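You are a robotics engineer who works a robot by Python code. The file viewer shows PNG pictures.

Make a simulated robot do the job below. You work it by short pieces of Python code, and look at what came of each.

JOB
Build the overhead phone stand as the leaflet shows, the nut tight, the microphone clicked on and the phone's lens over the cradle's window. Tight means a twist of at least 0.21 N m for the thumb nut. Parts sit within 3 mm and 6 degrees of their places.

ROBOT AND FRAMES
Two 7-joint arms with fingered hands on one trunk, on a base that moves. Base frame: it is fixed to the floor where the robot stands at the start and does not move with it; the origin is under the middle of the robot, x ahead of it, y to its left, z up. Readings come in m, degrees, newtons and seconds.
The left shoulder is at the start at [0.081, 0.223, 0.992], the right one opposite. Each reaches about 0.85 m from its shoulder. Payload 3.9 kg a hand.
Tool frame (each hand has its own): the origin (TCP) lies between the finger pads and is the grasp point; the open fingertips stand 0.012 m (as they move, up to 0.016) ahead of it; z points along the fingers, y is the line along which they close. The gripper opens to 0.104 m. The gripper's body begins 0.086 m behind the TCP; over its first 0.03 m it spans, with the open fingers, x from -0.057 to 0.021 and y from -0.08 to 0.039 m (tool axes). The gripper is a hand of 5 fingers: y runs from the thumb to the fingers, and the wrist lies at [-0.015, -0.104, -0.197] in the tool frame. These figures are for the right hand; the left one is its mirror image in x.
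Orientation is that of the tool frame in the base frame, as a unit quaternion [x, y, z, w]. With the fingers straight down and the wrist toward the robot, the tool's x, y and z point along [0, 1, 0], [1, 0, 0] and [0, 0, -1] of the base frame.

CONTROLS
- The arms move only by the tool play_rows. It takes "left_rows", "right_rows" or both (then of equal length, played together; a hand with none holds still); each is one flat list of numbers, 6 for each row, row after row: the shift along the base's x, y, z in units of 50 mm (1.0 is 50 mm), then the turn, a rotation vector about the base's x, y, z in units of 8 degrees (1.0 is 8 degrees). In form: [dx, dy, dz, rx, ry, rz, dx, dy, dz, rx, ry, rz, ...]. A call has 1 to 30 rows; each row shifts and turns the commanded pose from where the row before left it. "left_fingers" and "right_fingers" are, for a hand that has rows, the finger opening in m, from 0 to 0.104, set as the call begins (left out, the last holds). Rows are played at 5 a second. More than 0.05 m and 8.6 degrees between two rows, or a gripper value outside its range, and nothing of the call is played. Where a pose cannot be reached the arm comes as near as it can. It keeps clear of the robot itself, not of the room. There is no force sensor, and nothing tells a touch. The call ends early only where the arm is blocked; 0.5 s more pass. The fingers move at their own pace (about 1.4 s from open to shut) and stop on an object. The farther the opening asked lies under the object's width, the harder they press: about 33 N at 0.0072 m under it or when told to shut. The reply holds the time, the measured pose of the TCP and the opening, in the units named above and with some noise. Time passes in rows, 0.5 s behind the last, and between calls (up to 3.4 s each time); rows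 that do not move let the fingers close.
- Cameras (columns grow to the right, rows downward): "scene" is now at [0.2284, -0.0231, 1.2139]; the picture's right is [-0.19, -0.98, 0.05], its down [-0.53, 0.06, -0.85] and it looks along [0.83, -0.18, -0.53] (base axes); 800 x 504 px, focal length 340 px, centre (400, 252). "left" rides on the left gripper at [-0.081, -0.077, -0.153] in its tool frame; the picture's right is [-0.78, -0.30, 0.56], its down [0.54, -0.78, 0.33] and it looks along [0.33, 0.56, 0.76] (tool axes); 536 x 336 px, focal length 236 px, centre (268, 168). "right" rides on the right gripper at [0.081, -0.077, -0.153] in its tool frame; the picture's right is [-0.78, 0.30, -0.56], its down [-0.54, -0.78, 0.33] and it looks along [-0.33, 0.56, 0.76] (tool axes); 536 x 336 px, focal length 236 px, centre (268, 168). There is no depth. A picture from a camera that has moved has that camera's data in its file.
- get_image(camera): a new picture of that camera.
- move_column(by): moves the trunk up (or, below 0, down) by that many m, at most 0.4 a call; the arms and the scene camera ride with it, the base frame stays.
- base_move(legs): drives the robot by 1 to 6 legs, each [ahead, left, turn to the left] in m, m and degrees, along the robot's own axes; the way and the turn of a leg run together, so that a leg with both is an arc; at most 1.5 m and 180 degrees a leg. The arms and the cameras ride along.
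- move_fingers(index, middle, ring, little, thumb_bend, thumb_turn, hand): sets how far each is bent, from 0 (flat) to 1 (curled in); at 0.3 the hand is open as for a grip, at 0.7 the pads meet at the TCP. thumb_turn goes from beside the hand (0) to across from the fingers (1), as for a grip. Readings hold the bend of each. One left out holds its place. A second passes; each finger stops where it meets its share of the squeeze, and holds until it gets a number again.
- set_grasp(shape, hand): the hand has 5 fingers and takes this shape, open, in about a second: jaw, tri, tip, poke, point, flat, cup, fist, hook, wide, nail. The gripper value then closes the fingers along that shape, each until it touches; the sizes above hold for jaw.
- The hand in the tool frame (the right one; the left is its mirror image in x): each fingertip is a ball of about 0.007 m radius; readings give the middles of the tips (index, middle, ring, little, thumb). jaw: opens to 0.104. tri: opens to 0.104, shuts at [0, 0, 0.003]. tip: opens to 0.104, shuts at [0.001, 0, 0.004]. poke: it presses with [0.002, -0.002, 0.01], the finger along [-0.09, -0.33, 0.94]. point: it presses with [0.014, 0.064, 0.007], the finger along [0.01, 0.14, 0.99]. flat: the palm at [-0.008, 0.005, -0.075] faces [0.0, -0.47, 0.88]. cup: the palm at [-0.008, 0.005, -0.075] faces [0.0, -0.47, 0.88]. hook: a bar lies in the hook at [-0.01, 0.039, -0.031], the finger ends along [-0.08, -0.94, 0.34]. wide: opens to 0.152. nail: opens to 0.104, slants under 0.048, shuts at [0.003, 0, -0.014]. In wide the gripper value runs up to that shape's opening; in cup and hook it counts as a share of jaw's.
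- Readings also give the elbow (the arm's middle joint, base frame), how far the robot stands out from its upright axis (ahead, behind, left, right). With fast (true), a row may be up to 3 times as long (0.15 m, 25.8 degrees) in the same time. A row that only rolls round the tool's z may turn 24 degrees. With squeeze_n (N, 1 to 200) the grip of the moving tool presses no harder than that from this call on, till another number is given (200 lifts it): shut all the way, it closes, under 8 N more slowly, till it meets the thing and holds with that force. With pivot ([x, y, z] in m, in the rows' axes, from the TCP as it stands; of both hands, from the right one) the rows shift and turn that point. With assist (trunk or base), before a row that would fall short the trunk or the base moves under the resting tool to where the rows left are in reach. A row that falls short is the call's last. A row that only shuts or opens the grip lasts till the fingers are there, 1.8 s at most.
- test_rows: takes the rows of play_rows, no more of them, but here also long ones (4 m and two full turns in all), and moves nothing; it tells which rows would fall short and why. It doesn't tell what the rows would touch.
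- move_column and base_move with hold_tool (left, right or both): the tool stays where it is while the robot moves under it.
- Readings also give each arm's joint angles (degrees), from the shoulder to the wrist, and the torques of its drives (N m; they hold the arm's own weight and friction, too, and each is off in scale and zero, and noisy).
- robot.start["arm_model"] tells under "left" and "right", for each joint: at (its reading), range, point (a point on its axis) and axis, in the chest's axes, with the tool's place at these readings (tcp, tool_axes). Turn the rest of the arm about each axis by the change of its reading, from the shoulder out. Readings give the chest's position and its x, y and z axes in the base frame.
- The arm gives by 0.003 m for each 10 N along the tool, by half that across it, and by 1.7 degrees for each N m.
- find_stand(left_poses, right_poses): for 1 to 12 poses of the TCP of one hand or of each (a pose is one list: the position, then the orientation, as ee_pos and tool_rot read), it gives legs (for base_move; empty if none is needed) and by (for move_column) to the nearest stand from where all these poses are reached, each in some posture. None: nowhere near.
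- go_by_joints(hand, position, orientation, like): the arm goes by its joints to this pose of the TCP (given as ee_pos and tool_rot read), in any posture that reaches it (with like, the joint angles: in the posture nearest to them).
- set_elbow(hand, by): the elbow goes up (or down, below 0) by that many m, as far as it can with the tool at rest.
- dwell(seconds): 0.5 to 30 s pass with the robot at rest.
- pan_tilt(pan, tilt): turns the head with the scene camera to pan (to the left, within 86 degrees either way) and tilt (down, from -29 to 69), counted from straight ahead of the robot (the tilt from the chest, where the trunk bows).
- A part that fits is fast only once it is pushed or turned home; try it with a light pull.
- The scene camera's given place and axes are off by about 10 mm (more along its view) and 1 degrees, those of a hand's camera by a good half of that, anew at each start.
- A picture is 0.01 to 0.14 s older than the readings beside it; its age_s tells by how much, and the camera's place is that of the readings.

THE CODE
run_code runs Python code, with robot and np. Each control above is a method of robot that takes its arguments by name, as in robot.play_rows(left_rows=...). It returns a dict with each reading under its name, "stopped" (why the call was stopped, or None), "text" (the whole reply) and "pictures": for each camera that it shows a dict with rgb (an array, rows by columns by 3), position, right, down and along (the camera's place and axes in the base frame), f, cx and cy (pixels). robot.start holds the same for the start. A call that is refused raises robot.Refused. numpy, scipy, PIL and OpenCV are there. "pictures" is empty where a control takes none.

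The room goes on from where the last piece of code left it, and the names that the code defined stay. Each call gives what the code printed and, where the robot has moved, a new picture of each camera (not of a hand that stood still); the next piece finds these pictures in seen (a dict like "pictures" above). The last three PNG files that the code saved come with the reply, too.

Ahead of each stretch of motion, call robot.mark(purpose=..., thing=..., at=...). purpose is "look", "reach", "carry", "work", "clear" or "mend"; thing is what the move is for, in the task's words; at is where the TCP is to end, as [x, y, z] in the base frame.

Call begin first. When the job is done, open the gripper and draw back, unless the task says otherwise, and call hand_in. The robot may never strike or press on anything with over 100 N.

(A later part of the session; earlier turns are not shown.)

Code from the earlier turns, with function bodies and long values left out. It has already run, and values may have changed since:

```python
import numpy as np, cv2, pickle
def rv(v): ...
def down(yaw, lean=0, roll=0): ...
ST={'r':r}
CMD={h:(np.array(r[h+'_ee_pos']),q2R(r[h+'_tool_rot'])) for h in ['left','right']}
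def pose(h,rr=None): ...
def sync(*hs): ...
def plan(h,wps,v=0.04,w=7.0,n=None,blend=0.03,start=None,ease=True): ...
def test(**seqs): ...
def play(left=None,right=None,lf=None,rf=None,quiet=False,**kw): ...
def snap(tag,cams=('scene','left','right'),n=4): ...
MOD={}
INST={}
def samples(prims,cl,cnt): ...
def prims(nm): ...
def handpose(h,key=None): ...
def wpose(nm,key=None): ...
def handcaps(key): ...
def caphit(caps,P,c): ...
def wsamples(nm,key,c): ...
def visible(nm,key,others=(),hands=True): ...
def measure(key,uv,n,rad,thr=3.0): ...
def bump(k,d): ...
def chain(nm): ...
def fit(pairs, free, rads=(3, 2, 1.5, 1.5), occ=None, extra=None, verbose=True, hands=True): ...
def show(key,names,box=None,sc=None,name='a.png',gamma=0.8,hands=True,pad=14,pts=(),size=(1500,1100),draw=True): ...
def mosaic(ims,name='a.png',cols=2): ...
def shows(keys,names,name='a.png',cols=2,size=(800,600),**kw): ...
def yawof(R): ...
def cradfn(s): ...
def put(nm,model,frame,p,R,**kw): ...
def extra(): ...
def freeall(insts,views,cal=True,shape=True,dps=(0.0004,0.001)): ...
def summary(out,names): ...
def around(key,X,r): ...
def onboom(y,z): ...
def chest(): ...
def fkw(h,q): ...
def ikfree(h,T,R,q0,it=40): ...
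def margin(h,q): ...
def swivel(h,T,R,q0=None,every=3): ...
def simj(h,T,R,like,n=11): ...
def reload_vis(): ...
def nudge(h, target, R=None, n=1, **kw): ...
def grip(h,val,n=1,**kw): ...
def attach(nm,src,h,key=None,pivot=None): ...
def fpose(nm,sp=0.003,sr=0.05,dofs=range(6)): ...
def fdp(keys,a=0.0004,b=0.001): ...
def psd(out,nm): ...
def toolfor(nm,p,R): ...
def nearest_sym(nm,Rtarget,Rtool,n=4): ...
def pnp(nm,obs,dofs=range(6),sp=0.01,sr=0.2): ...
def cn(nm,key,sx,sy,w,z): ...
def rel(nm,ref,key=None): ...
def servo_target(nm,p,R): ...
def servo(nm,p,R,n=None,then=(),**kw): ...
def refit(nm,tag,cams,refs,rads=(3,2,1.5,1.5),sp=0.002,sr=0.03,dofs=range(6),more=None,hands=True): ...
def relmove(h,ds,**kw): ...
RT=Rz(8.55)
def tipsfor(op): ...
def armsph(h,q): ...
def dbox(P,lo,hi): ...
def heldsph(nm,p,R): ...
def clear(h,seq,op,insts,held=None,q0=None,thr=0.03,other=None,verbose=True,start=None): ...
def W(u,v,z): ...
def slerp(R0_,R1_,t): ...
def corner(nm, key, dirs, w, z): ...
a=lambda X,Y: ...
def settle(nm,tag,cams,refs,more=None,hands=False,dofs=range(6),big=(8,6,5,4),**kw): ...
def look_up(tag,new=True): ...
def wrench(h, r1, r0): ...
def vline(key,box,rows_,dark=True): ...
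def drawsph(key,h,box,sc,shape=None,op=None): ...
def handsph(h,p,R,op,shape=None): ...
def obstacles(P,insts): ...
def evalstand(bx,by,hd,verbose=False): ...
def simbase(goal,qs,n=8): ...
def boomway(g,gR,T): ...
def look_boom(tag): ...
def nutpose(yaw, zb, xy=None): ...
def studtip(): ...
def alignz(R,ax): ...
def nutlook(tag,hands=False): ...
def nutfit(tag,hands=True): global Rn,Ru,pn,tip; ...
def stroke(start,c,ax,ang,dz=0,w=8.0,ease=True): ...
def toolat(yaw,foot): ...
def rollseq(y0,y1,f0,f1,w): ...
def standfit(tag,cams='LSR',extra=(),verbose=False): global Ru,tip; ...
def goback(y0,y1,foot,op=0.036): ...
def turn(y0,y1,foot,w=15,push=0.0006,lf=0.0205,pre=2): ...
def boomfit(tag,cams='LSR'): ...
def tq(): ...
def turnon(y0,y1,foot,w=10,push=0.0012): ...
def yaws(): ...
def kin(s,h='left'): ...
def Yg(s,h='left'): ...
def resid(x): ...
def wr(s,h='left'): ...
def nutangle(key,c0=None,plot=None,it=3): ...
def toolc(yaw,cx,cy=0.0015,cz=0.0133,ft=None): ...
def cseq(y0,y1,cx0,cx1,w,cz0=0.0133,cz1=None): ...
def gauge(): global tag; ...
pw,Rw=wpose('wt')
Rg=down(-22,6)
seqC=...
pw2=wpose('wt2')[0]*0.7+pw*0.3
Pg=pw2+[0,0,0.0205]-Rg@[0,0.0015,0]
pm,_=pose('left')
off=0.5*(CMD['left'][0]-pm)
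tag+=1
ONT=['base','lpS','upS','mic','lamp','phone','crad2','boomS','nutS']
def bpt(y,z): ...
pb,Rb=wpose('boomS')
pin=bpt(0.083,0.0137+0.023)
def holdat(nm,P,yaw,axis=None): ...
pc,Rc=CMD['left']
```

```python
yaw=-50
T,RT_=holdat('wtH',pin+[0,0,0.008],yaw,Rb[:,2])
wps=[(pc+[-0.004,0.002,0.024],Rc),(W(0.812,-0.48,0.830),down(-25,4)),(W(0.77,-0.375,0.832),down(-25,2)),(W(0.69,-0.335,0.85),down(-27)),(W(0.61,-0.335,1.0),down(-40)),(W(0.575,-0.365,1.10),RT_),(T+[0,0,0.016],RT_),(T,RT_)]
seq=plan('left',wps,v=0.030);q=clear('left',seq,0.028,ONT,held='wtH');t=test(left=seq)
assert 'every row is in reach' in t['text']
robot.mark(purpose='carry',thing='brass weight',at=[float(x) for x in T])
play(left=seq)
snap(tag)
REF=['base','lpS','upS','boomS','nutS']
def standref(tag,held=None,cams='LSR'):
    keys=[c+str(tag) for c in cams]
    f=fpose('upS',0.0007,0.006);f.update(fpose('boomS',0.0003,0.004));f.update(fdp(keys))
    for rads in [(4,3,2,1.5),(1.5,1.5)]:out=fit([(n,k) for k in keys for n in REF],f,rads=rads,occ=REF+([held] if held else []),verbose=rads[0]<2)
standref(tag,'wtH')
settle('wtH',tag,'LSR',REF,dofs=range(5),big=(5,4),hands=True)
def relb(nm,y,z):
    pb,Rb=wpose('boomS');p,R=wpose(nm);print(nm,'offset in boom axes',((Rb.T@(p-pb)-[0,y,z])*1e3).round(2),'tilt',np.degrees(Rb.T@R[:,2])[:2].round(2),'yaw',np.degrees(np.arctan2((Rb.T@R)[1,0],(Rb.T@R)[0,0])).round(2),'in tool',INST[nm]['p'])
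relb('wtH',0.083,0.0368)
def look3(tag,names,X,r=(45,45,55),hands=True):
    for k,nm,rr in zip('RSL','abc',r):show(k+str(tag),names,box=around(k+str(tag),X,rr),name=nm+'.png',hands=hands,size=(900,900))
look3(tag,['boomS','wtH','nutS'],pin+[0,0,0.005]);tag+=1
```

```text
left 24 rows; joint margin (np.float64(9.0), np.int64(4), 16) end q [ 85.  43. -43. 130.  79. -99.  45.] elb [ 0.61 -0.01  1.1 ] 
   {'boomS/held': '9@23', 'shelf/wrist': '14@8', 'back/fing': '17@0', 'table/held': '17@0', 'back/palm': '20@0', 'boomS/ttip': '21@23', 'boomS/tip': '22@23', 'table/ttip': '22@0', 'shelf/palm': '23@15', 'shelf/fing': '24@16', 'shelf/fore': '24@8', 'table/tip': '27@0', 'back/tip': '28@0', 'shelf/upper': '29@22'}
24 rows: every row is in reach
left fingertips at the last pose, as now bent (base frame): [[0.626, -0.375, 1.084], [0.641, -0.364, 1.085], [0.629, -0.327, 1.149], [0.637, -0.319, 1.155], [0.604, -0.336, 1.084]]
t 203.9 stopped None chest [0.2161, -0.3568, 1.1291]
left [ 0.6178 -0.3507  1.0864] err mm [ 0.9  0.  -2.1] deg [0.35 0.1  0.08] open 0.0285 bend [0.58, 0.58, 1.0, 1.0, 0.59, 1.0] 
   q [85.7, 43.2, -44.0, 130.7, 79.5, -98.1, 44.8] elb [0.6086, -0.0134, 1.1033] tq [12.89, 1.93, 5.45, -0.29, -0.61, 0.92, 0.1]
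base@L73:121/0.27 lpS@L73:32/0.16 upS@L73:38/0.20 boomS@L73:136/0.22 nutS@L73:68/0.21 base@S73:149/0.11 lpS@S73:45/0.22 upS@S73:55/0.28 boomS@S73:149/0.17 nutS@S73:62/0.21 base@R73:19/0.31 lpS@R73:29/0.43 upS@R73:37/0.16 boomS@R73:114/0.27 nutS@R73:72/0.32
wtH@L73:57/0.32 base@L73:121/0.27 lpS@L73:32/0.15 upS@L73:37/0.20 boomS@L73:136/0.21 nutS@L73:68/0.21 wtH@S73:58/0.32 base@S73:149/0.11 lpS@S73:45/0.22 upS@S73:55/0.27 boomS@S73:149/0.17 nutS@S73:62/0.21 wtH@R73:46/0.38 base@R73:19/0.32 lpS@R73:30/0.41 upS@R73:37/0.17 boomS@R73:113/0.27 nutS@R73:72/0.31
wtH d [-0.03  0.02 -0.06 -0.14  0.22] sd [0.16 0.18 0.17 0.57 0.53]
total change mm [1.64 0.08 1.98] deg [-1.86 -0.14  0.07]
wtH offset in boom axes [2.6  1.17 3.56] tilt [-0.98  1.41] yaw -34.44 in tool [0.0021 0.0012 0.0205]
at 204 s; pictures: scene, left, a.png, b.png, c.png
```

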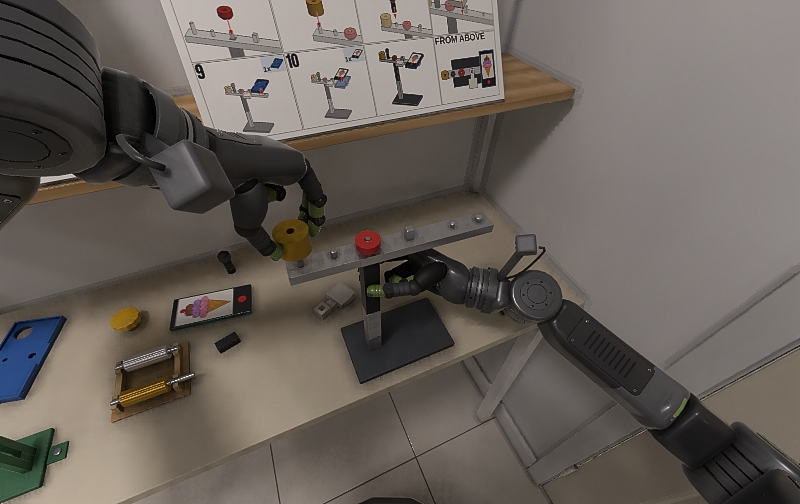

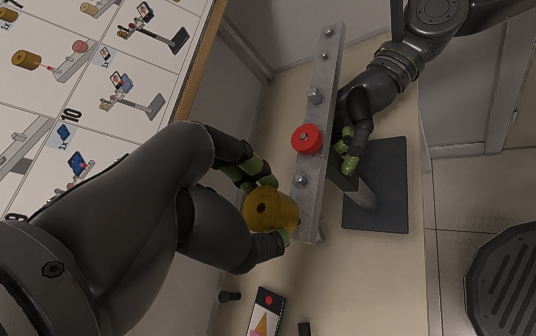

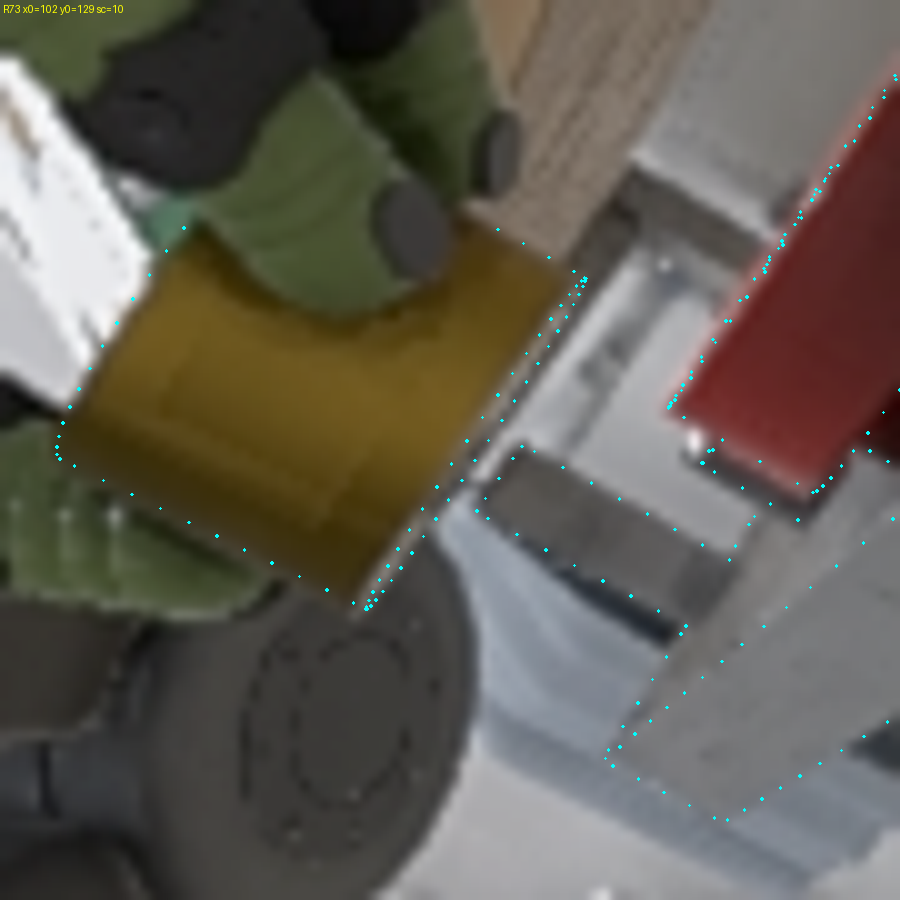

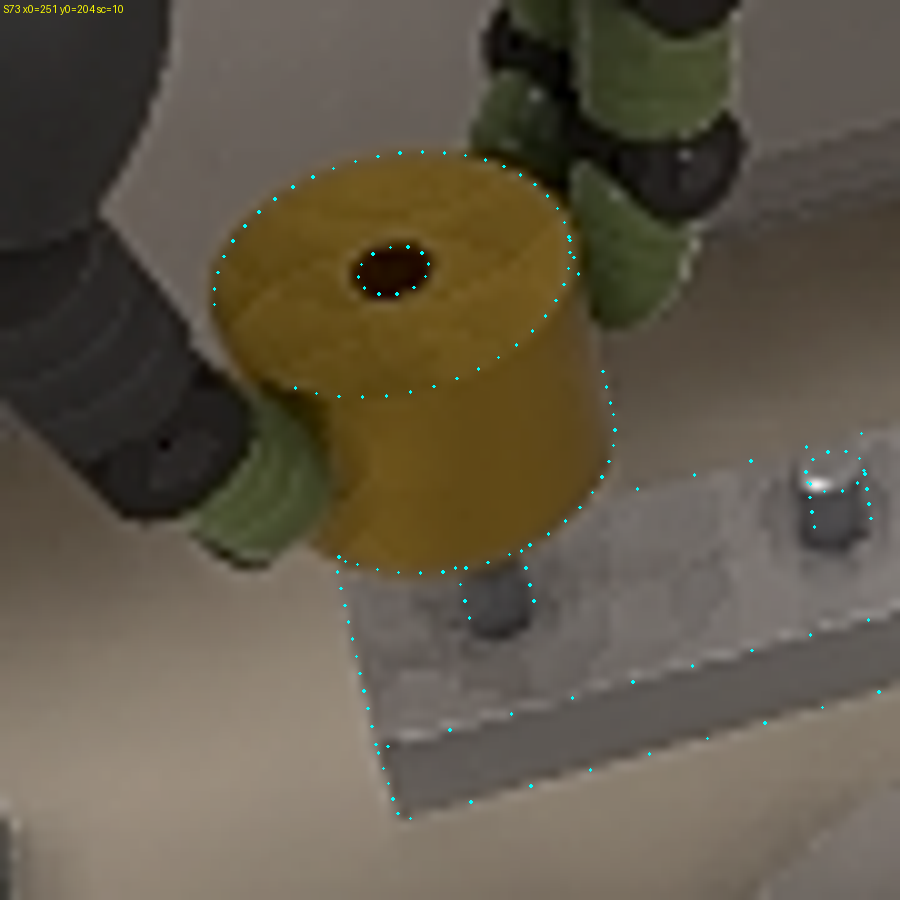

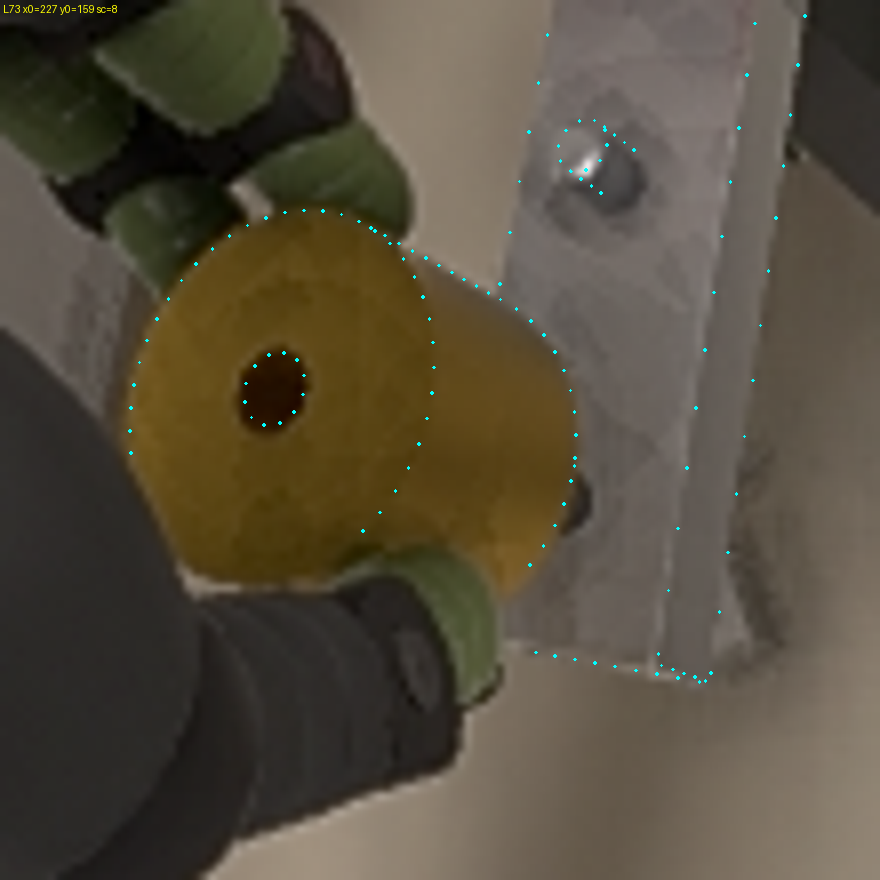

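```python
keys=['S73','L73','R73']
f={('sp','boom',k):0.7 for k in ['yw','ym','dm','hm','dw','hw']};f.update({('sp','wt',k):0.7 for k in ['d','h','dh']});f.update(fpose('wtH',0.001,0.01,range(5)));f.update(fdp(keys))
fit([(n,k) for k in keys for n in REF+['wtH']]+[(n,k) for k in ['L61','L62','L64','L69','L60','S70'] for n in []],f,rads=(2,1.5,1.5),verbose=False)
print({k:round(float(MOD['boom']['sp'][k]),2) for k in ['yw','ym','dm','hm','dw','hw']},MOD['wt']['sp'])
yw=MOD['boom']['sp']['yw']*1e-3;relb('wtH',yw,0.0368)
pb,Rb=wpose('boomS');pin=bpt(yw,0.0368);ab=Rb[:,2];pw_,Rw_=wpose('wtH')
def load(r=None):
    F,M,sd=wr(r or ST['r']);print('F',F.round(1),'M',M.round(2));return F
load()
robot.mark(purpose='carry',thing='brass weight',at=[0.6165,-0.3515,1.060])
servo('wtH',pin+ab*0.0025,alignz(Rw_,ab),n=2,then=[[0,0,0],-ab*0.002,-ab*0.002,-ab*0.002,-ab*0.0025])
load();snap(tag);standref(tag,'wtH');settle('wtH',tag,'LSR',REF,dofs=range(5),big=(5,4),hands=True);relb('wtH',yw,0.0368)
look3(tag,['boomS','wtH','nutS'],pin);tag+=1
```

```text
{'yw': 83.43, 'ym': 43.16, 'dm': 7.21, 'hm': 10.9, 'dw': 8.01, 'hw': 23.68} {'d': np.float64(37.601970857328524), 'h': np.float64(28.36991638918763), 'dh': np.float64(8.330663516700076)}
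wtH offset in boom axes [2.65 1.13 3.35] tilt [-0.84  1.21] yaw -34.44 in tool [0.0023 0.0009 0.0207]
F [-0.  -1.2 -1.5] M [ 0.35 -0.02  0.17]
t 206.7 stopped None chest [0.2161, -0.3571, 1.1291]
left [ 0.6154 -0.3528  1.0791] err mm [ 0.6 -0.4 -0.1] deg [-0.17  0.2   0.01] open 0.028 bend [0.58, 0.57, 1.0, 1.0, 0.59, 1.0] 
   q [85.1, 42.6, -45.0, 130.6, 79.2, -98.3, 45.2] elb [0.6091, -0.0154, 1.0993] tq [13.92, 0.68, 5.12, -0.16, -0.62, 0.9, 0.16]
F [ 0.8  1.7 -2.1] M [-0.22  0.08 -0.14]
base@L74:121/0.26 lpS@L74:32/0.17 upS@L74:37/0.19 boomS@L74:136/0.23 nutS@L74:69/0.25 base@S74:149/0.11 lpS@S74:43/0.22 upS@S74:52/0.22 boomS@S74:142/0.18 nutS@S74:62/0.19 base@R74:19/0.29 lpS@R74:30/0.40 upS@R74:38/0.14 boomS@R74:106/0.27 nutS@R74:73/0.27
wtH@L74:56/0.13 base@L74:108/0.22 lpS@L74:32/0.16 upS@L74:37/0.19 boomS@L74:136/0.22 nutS@L74:69/0.26 wtH@S74:58/0.21 base@S74:149/0.11 lpS@S74:43/0.22 upS@S74:52/0.21 boomS@S74:143/0.19 nutS@S74:62/0.19 wtH@R74:40/0.30 base@R74:19/0.27 lpS@R74:30/0.40 upS@R74:38/0.14 boomS@R74:106/0.28 nutS@R74:73/0.27
wtH d [-0.04  0.01 -0.03  0.01  0.07] sd [0.15 0.17 0.19 0.55 0.53]
total change mm [-0.23  0.72  1.  ] deg [ 1.14  1.13 -0.01]
wtH offset in boom axes [ 0.46 -0.05 -5.07] tilt [-0.06 -0.82] yaw -34.67 in tool [0.0024 0.0014 0.0217]
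at 207 s; pictures: scene, left, a.png, b.png, c.png
```

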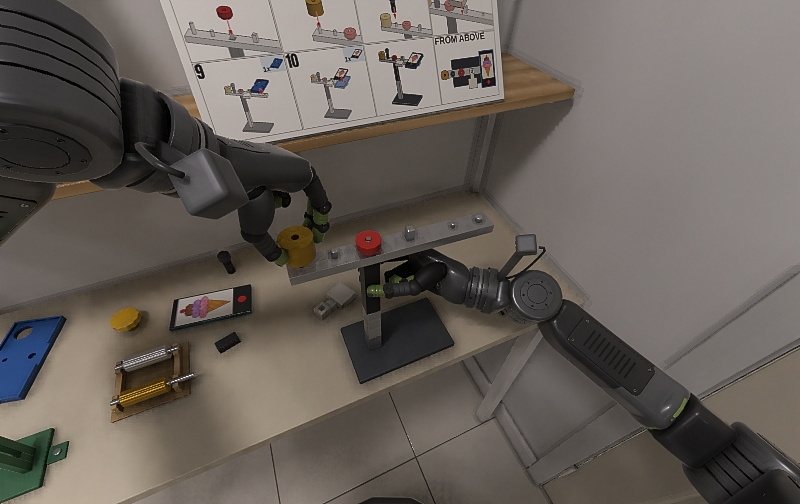

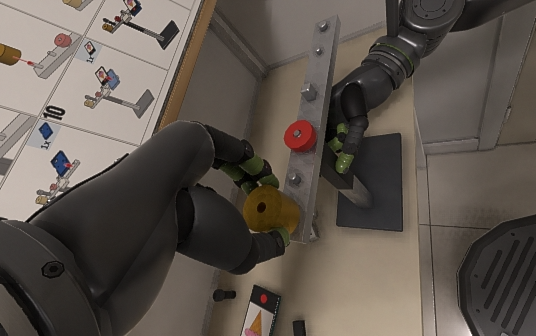

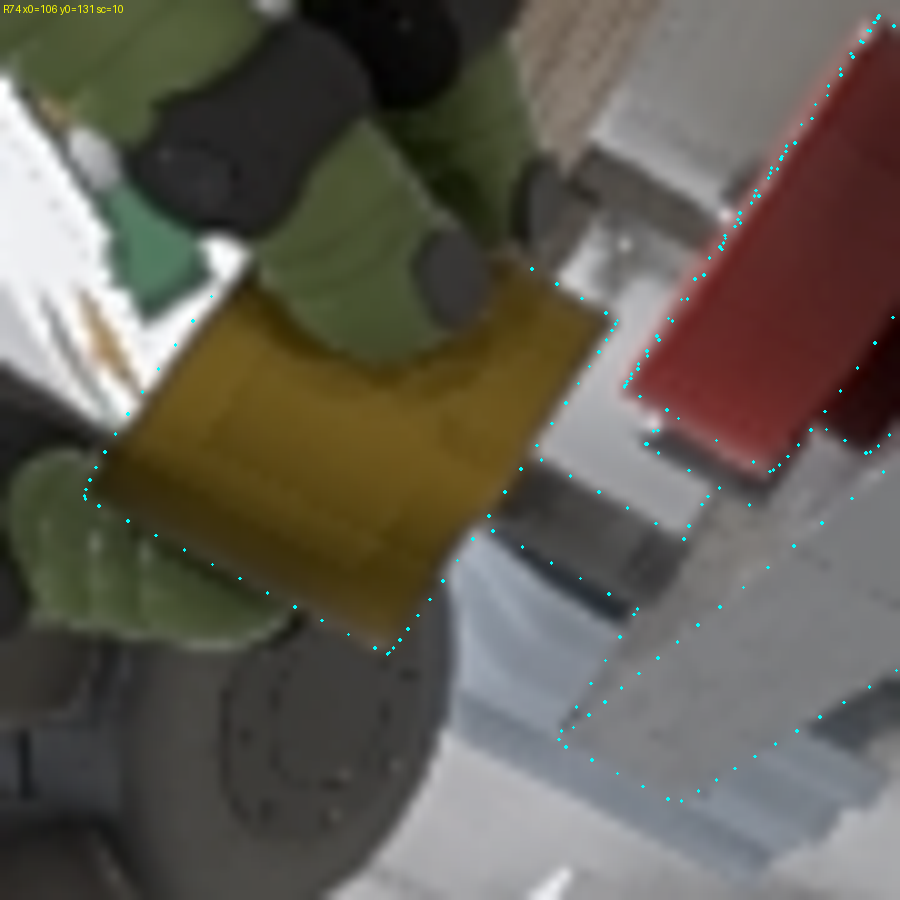

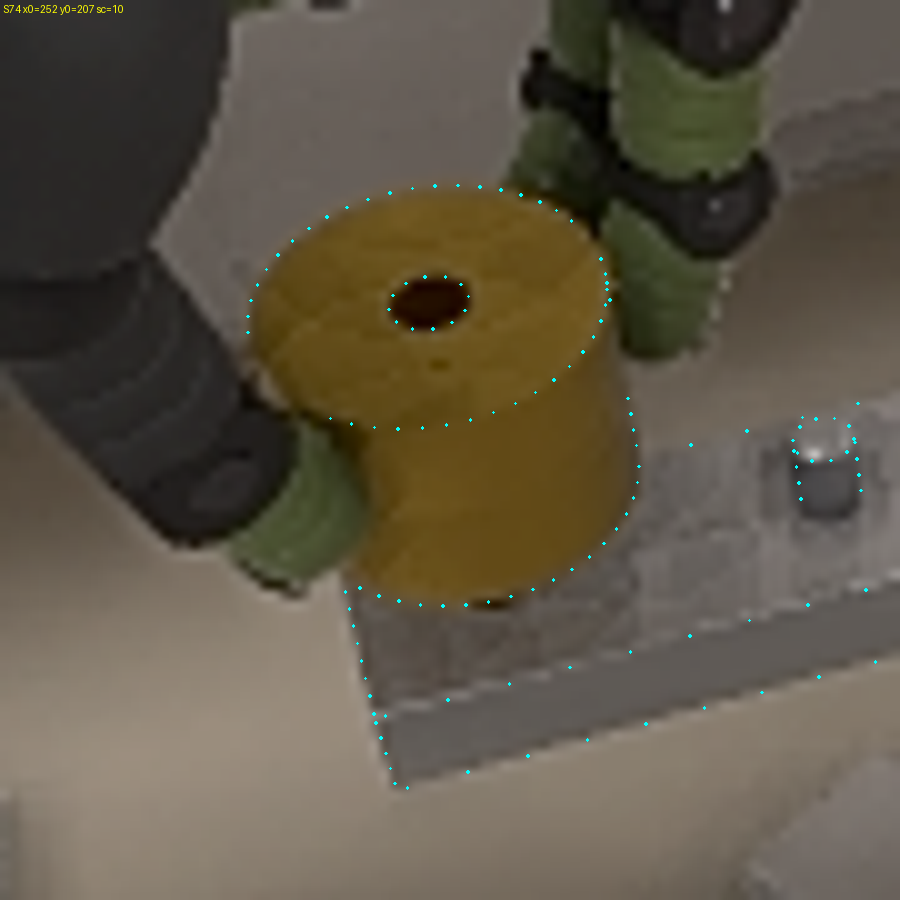

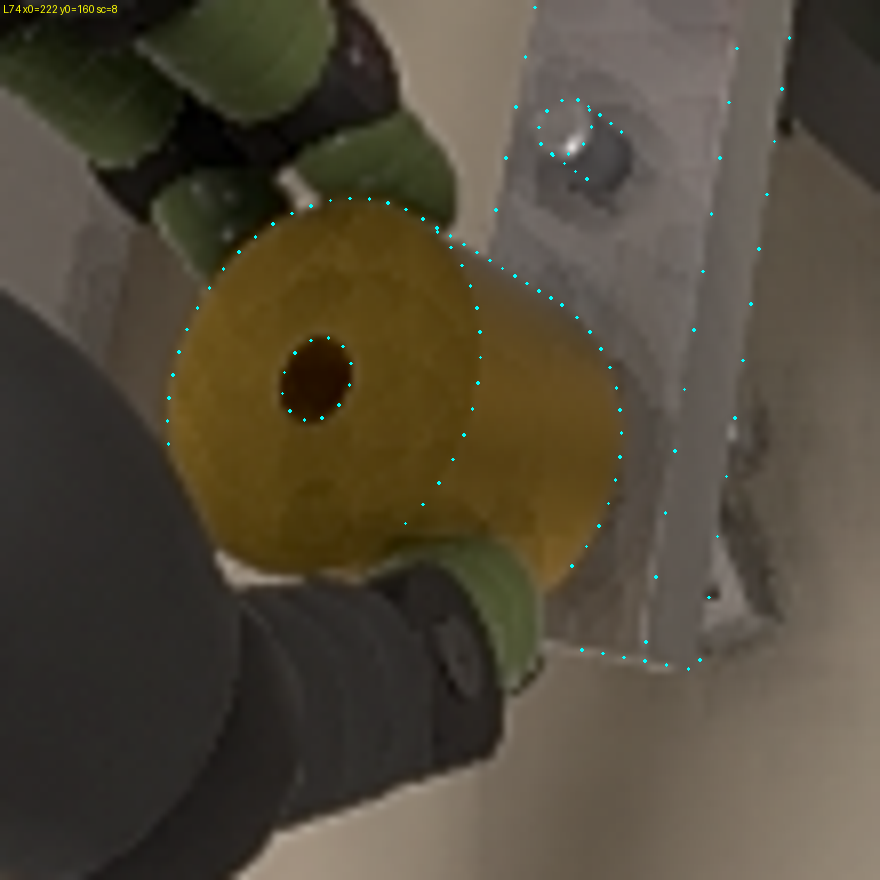

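```python
pb,Rb=wpose('boomS');ab=Rb[:,2]
robot.mark(purpose='carry',thing='brass weight',at=[0.6155,-0.3525,1.061])
relmove('left',[-ab*d for d in (0.003,0.005,0.005,0.0035,0.002)])
load();snap(tag);standref(tag,'wtH');settle('wtH',tag,'LSR',REF,dofs=range(5),big=(5,4),hands=True);relb('wtH',yw,0.0137)
look3(tag,['boomS','wtH','nutS'],bpt(yw,0.022));tag+=1
```

```text
t 208.2 stopped None chest [0.2159, -0.3569, 1.1291]
left [ 0.6153 -0.3526  1.0599] err mm [ 0.4 -0.6 -0.8] deg [-0.17  0.2   0.01] open 0.0287 bend [0.58, 0.58, 1.0, 1.0, 0.59, 1.0] 
   q [82.2, 43.8, -45.8, 132.3, 76.8, -96.5, 45.0] elb [0.6076, -0.0089, 1.0876] tq [12.93, 1.51, 4.48, 0.0, -0.57, 0.9, 0.15]
F [-0.3  1.8  0.6] M [ 0.    0.01 -0.02]
base@L75:126/0.26 lpS@L75:36/0.15 upS@L75:41/0.17 boomS@L75:122/0.21 nutS@L75:74/0.22 base@S75:149/0.11 lpS@S75:44/0.22 upS@S75:53/0.21 boomS@S75:137/0.17 nutS@S75:62/0.20 base@R75:19/0.36 lpS@R75:28/0.45 upS@R75:39/0.13 boomS@R75:92/0.28 nutS@R75:73/0.32
wtH@L75:55/0.13 base@L75:126/0.26 lpS@L75:36/0.14 upS@L75:41/0.17 boomS@L75:122/0.20 nutS@L75:74/0.22 wtH@S75:56/0.18 base@S75:149/0.11 lpS@S75:44/0.22 upS@S75:53/0.21 boomS@S75:136/0.17 nutS@S75:62/0.19 wtH@R75:34/0.30 base@R75:19/0.36 lpS@R75:28/0.45 upS@R75:39/0.14 boomS@R75:94/0.27 nutS@R75:72/0.31
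wtH d [-0.01  0.01  0.02 -0.04 -0.01] sd [0.16 0.19 0.22 0.64 0.6 ]
total change mm [ 0.58  0.07 -1.33] deg [-1.21 -0.55 -0.02]
wtH offset in boom axes [ 0.2  -0.48  0.52] tilt [-0.17  0.28] yaw -34.31 in tool [0.0028 0.0017 0.0204]
at 208 s; pictures: scene, left, a.png, b.png, c.png
```

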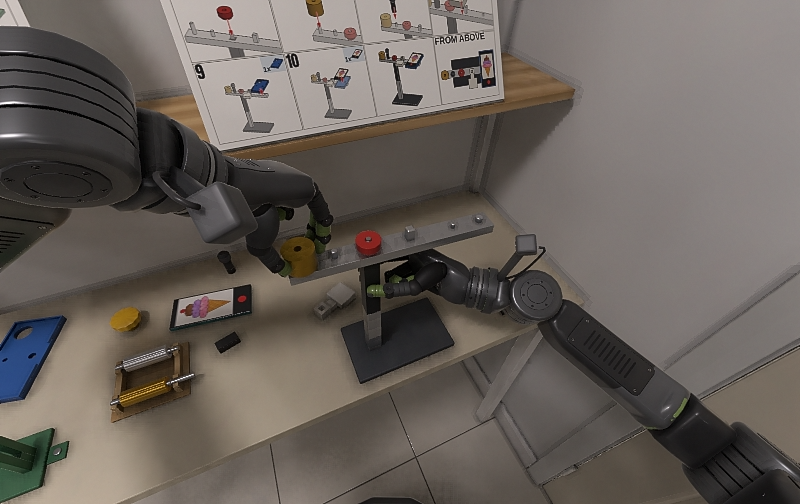

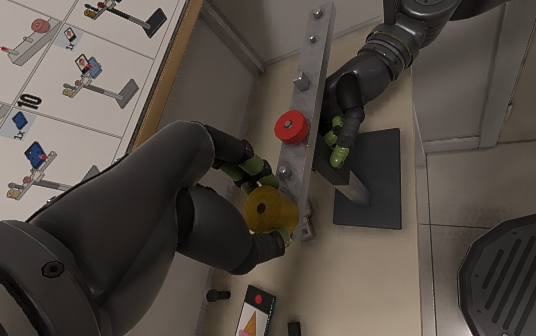

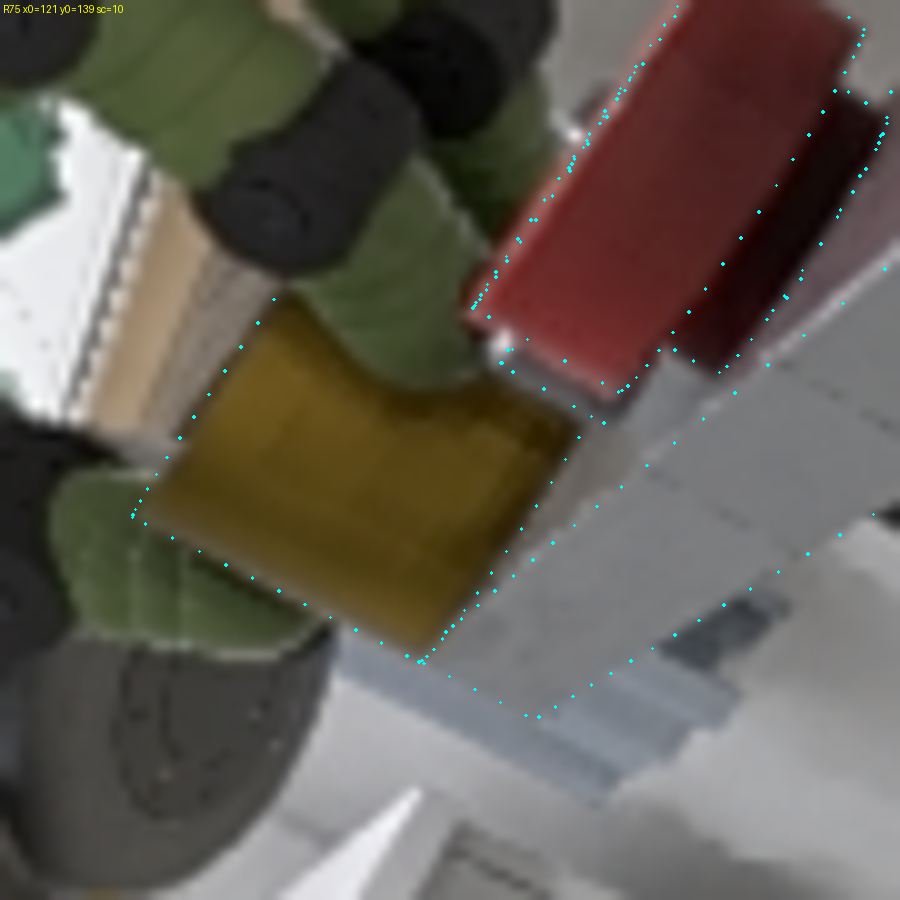

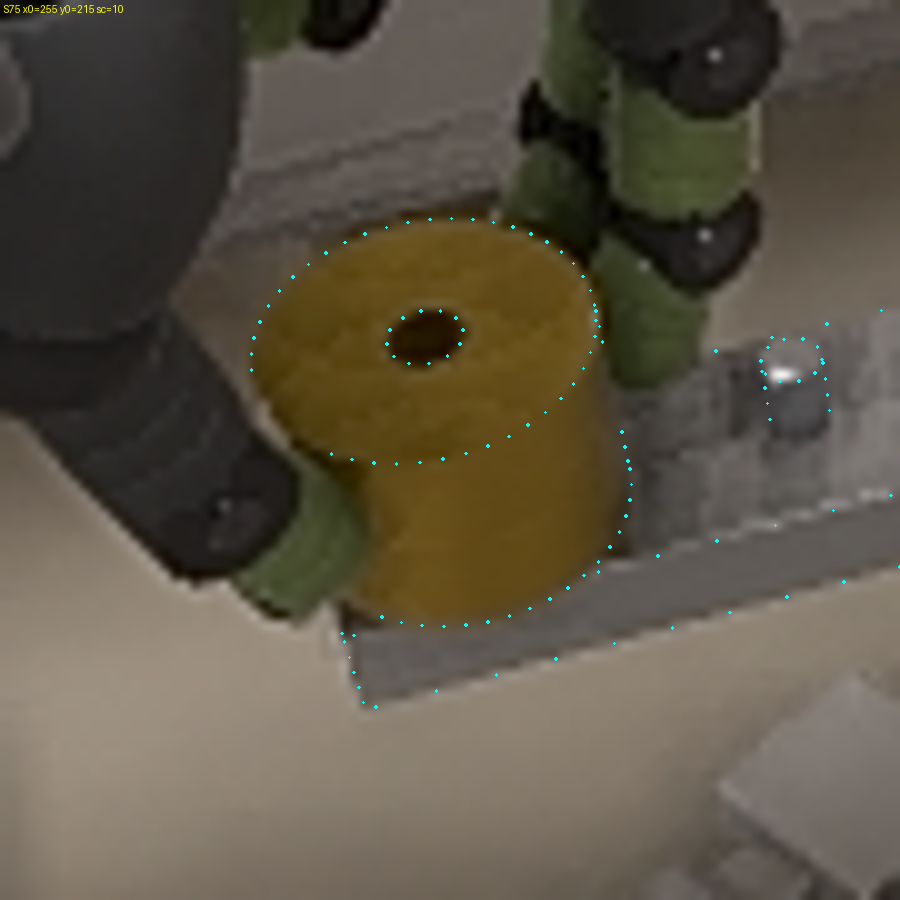

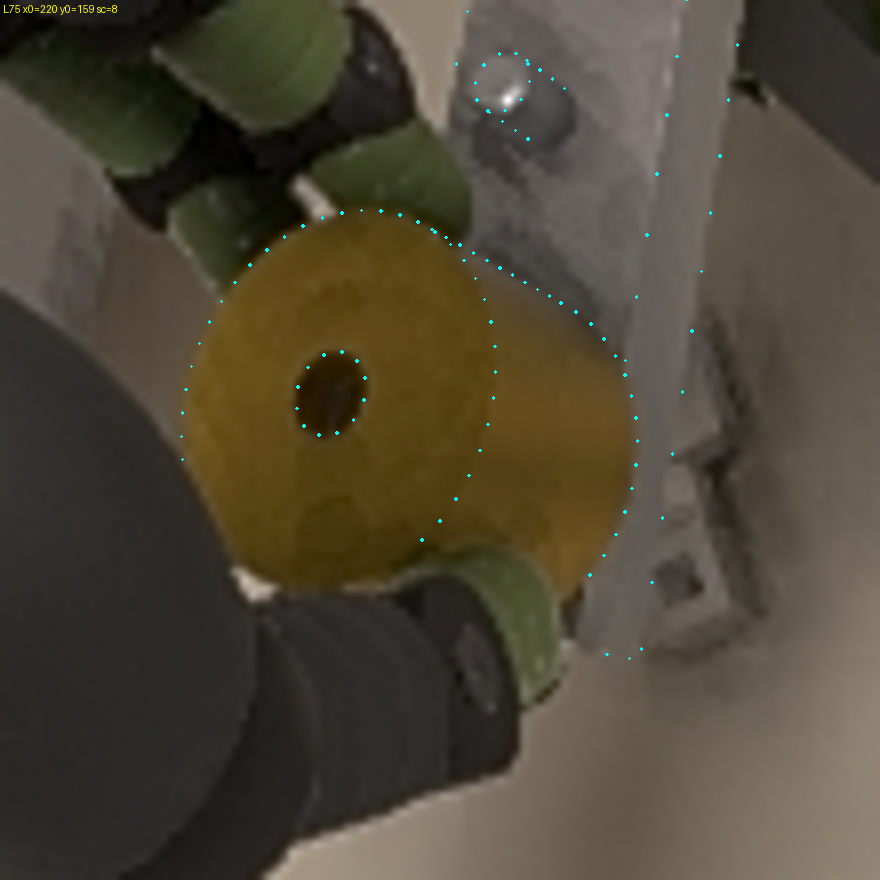

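```python
put('wtS','wt','boomS',np.array([0,yw,0.0139]),np.eye(3));INST['wtS']['pivot']=np.array([0,0,0.014])
REF=['base','lpS','upS','boomS','nutS','wtS'];ONT=['base','lpS','upS','mic','lamp','phone','crad2','boomS','nutS','wtS']
print(MOD['mic']['sp'],MOD['mic']['fn'](MOD['mic']['sp']))
pm_,_=wpose('mic');pc,Rc=CMD['left']
for yaw,lean in [(-15,8),(-15,12),(-30,10)]:
    Rg=down(yaw,lean);Pg=pm_+[0,0,0.0455]-Rg@[0,0.0015,0.0035]
    wps=[(pc+[0,0,0.03],Rc),(W(0.575,-0.36,1.092),down(-48)),(W(0.61,-0.325,1.0),down(-38)),(W(0.68,-0.32,0.875),down(-28,4)),(W(0.76,-0.305,0.856),Rg),(Pg+[-0.003,0,0.026],Rg),(Pg,Rg)]
    seq=[(pc,Rc)]*2+plan('left',wps,v=0.035);print(yaw,lean,Pg);clear('left',seq,0.044,ONT)
show('L42',['mic'],box=(140,260,250,335),name='a.png',hands=False)
show('S42',['mic'],box=(205,240,250,285),name='b.png',hands=False,size=(700,700))
```

```text
{'d': np.float64(15.977233853399037), 'z1': np.float64(38.99999999999312), 'z2': np.float64(52.06184893470198), 'z3': np.float64(57.68531060292549), 'D': np.float64(22.54024348000232), 'dt': np.float64(12.059699536893433)} [{'t': 'cyl', 'c': array([0.   , 0.   , 0.017]), 'r': np.float64(0.007988616926699518), 'h': 0.017, 'caps': 'b', 'sides': True}, {'t': 'cyl', 'c': array([0.    , 0.    , 0.0455]), 'r': np.float64(0.01127012174000116), 'h': np.float64(0.006530924467354428), 'caps': 't', 'sides': True}, {'t': 'cyl', 'c': array([0.    , 0.    , 0.0549]), 'r': np.float64(0.006029849768446716), 'h': np.float64(0.0028117308341117564), 'caps': 't', 'sides': False}, {'t': 'cyl', 'c': array([0.    , 0.    , 0.0365]), 'r': 0.01, 'h': np.float64(0.002499999999996561), 'caps': '', 'sides': False}]
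-15 8 [ 0.8732 -0.177   0.8295]
left 19 rows; joint margin (np.float64(8.0), np.int64(4), 8) end q [ 48.  58. -48.  96.  42. -55.  37.] elb [0.52 0.07 1.  ] 
   {'wtS/tip': '1@0', 'boomS/tip': '5@0', 'wtS/ttip': '5@0', 'shelf/wrist': '6@16', 'mic/tip': '8@16', 'mic/ttip': '11@18', 'wtS/fing': '11@0', 'boomS/ttip': '11@0', 'back/fing': '13@18', 'shelf/fore': '16@16', 'boomS/fing': '17@0', 'back/tip': '19@18', 'mic/fing': '21@18', 'shelf/palm': '21@8', 'back/palm': '23@18', 'shelf/fing': '26@8', 'nutS/fing': '28@0', 'wtS/thumb': '29@0', 'nutS/tip': '30@0'}
-15 12 [ 0.873  -0.177   0.8293]
left 19 rows; joint margin (np.float64(8.0), np.int64(4), 8) end q [ 46.  59. -47.  98.  38. -51.  41.] elb [0.51 0.08 1.  ] 
   {'wtS/tip': '1@0', 'boomS/tip': '5@0', 'wtS/ttip': '5@0', 'mic/tip': '10@18', 'mic/ttip': '11@18', 'wtS/fing': '11@0', 'boomS/ttip': '11@0', 'shelf/wrist': '15@16', 'back/fing': '17@18', 'boomS/fing': '17@0', 'back/tip': '21@18', 'mic/fing': '21@18', 'shelf/palm': '21@8', 'shelf/fore': '25@16', 'shelf/fing': '26@8', 'nutS/fing': '28@0', 'wtS/thumb': '29@0', 'back/palm': '29@18', 'nutS/tip': '30@0'}
-30 10 [ 0.8733 -0.1765  0.8294]
left 19 rows; joint margin (np.float64(8.0), np.int64(4), 8) end q [ 49.  60. -48.  92.  60. -44.  13.] elb [0.52 0.08 1.01] 
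   {'wtS/tip': '1@0', 'boomS/tip': '5@0', 'wtS/ttip': '5@0', 'shelf/wrist': '9@15', 'mic/tip': '10@18', 'mic/ttip': '11@18', 'wtS/fing': '11@0', 'boomS/ttip': '11@0', 'back/fing': '12@18', 'boomS/fing': '17@0', 'back/palm': '18@18', 'shelf/fore': '18@15', 'mic/fing': '21@18', 'shelf/palm': '21@8', 'back/tip': '23@18', 'shelf/fing': '26@8', 'nutS/fing': '28@0', 'wtS/thumb': '29@0', 'nutS/tip': '30@0'}
at 208 s; pictures: a.png, b.png
```

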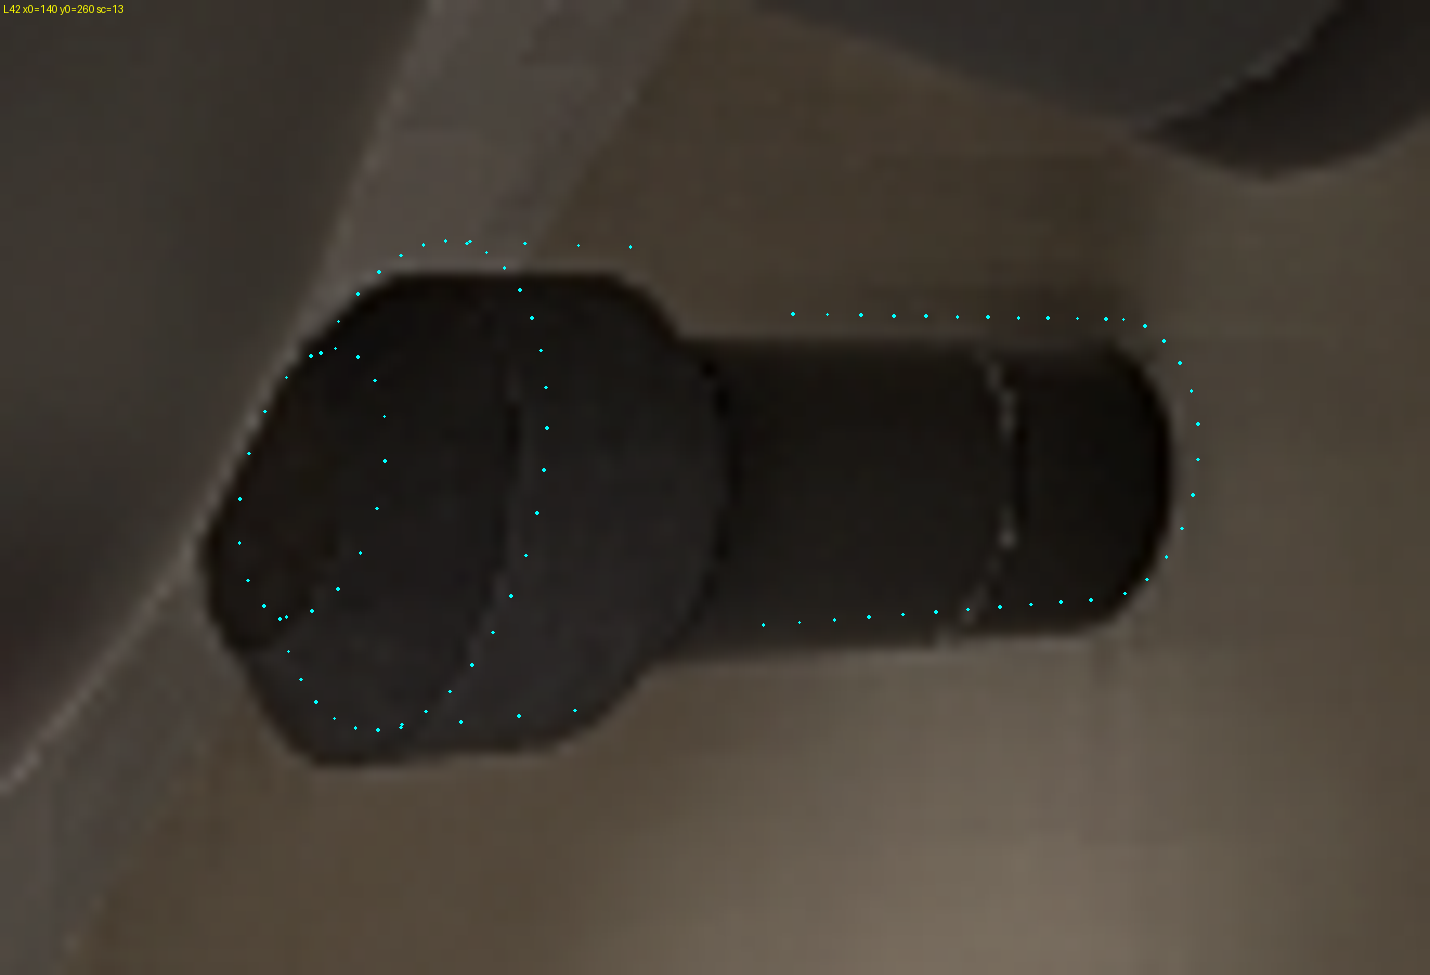

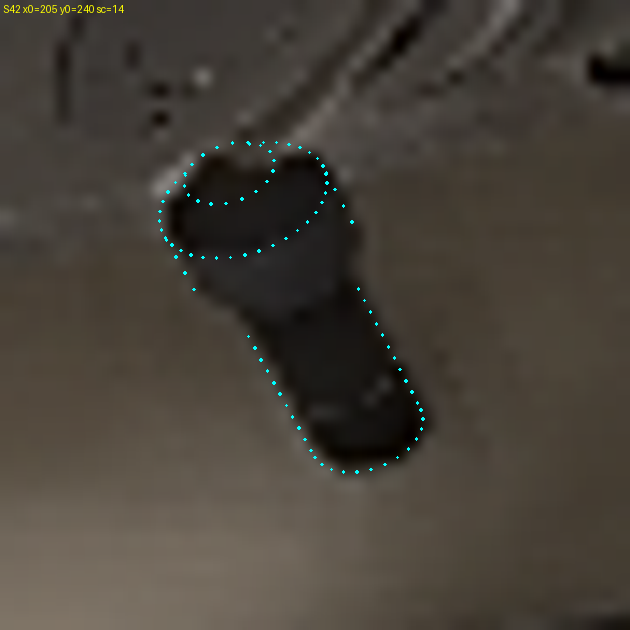

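```python
Rg=down(-20,11);Pg=pm_+[0,0,0.0455]-Rg@[0,0.0015,0.0035]
wps=[(pc+[0,0,0.032],Rc),(W(0.575,-0.36,1.094),down(-48)),(W(0.61,-0.325,1.0),down(-38)),(W(0.675,-0.32,0.875),down(-28,4)),(W(0.755,-0.305,0.854),Rg),(Pg+[-0.004,0,0.024],Rg)]
seq=[(pc,Rc)]*2+plan('left',wps,v=0.035);clear('left',seq,0.046,ONT);t=test(left=seq)
assert 'every row is in reach' in t['text']
robot.mark(purpose='reach',thing='microphone',at=[float(x) for x in Pg])
play(left=seq,lf=0.046)
snap(tag);standref(tag,cams='SR')
out=fit([('wtS',k) for k in ['S%d'%tag,'R%d'%tag]],fpose('wtS',0.001,0.01,range(5)));relb('wtS',yw,0.0137)
put('mic2','mic','table',INST['mic']['p'].copy(),np.eye(3));INST['mic2']['pivot']=np.array([0,0,0.03])
settle('mic2',42,'L',[],hands=True,dofs=[0,1],big=(5,4));print(wpose('mic2')[0])
settle('mic2',tag,'L',[],hands=True,dofs=[0,1],big=(5,4));print(wpose('mic2')[0],pm_)
show('L%d'%tag,['mic2'],box=(200,140,380,290),name='b.png');show('S%d'%tag,REF,box=(260,200,510,390),name='a.png');tag+=1
```

```text
left 18 rows; joint margin (np.float64(8.0), np.int64(4), 7) end q [ 49.  61. -47.  99.  47. -51.  32.] elb [0.51 0.08 1.01] 
   {'wtS/tip': '2@0', 'boomS/tip': '5@0', 'wtS/ttip': '6@0', 'mic/tip': '11@15', 'boomS/ttip': '12@0', 'wtS/fing': '12@0', 'shelf/wrist': '13@16', 'boomS/fing': '18@0', 'mic/ttip': '18@17', 'back/fing': '20@17', 'shelf/palm': '23@8', 'shelf/fore': '23@16', 'back/tip': '25@17', 'shelf/fing': '26@7', 'mic/fing': '27@15', 'nutS/fing': '28@0', 'back/palm': '29@17', 'wtS/thumb': '29@0', 'nutS/tip': '29@0', 'shelf/upper': '30@2'}
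18 rows: every row is in reach
left fingertips at the last pose, as now bent (base frame): [[0.887, -0.194, 0.852], [0.895, -0.177, 0.852], [0.863, -0.149, 0.915], [0.864, -0.137, 0.92], [0.849, -0.171, 0.845]]
t 213.0 stopped None chest [0.2152, -0.3552, 1.1286]
left [ 0.868  -0.1769  0.8522] err mm [-1.1 -0.1 -1.1] deg [ 0.02  0.29 -0.04] open 0.0442 bend [0.52, 0.52, 0.95, 0.96, 0.54, 1.0] 
   q [49.1, 61.2, -47.1, 98.6, 47.2, -51.3, 31.9] elb [0.5167, 0.0825, 1.0146] tq [12.34, 8.06, 6.51, 3.91, -0.38, 0.83, 0.15]
base@S76:148/0.10 lpS@S76:45/0.26 upS@S76:57/0.23 boomS@S76:145/0.21 nutS@S76:61/0.24 wtS@S76:81/0.15 base@R76:19/0.19 lpS@R76:28/0.40 upS@R76:40/0.19 boomS@R76:102/0.26 nutS@R76:59/0.22 wtS@R76:47/0.26
wtS@S76:81/0.11 wtS@R76:50/0.25
wtS offset in boom axes [ 0.23 -0.19  0.2 ] tilt [0.04 0.11] yaw -0.0 in tool [0.0002 0.0832 0.0139]
mic2@L42:64/0.29
mic2 d [-0.23 -0.32] sd [0.53 0.59]
total change mm [-0.2   2.42  0.  ] deg [0. 0. 0.]
[ 0.8749 -0.1751  0.7807]
mic2@L76:57/0.14
mic2 d [-0.02 -0.  ] sd [0.58 0.48]
total change mm [-0.47 -1.1   0.  ] deg [0. 0. 0.]
[ 0.8744 -0.1762  0.7807] [ 0.8751 -0.1776  0.7807]
at 213 s; pictures: scene, left, b.png, a.png
```

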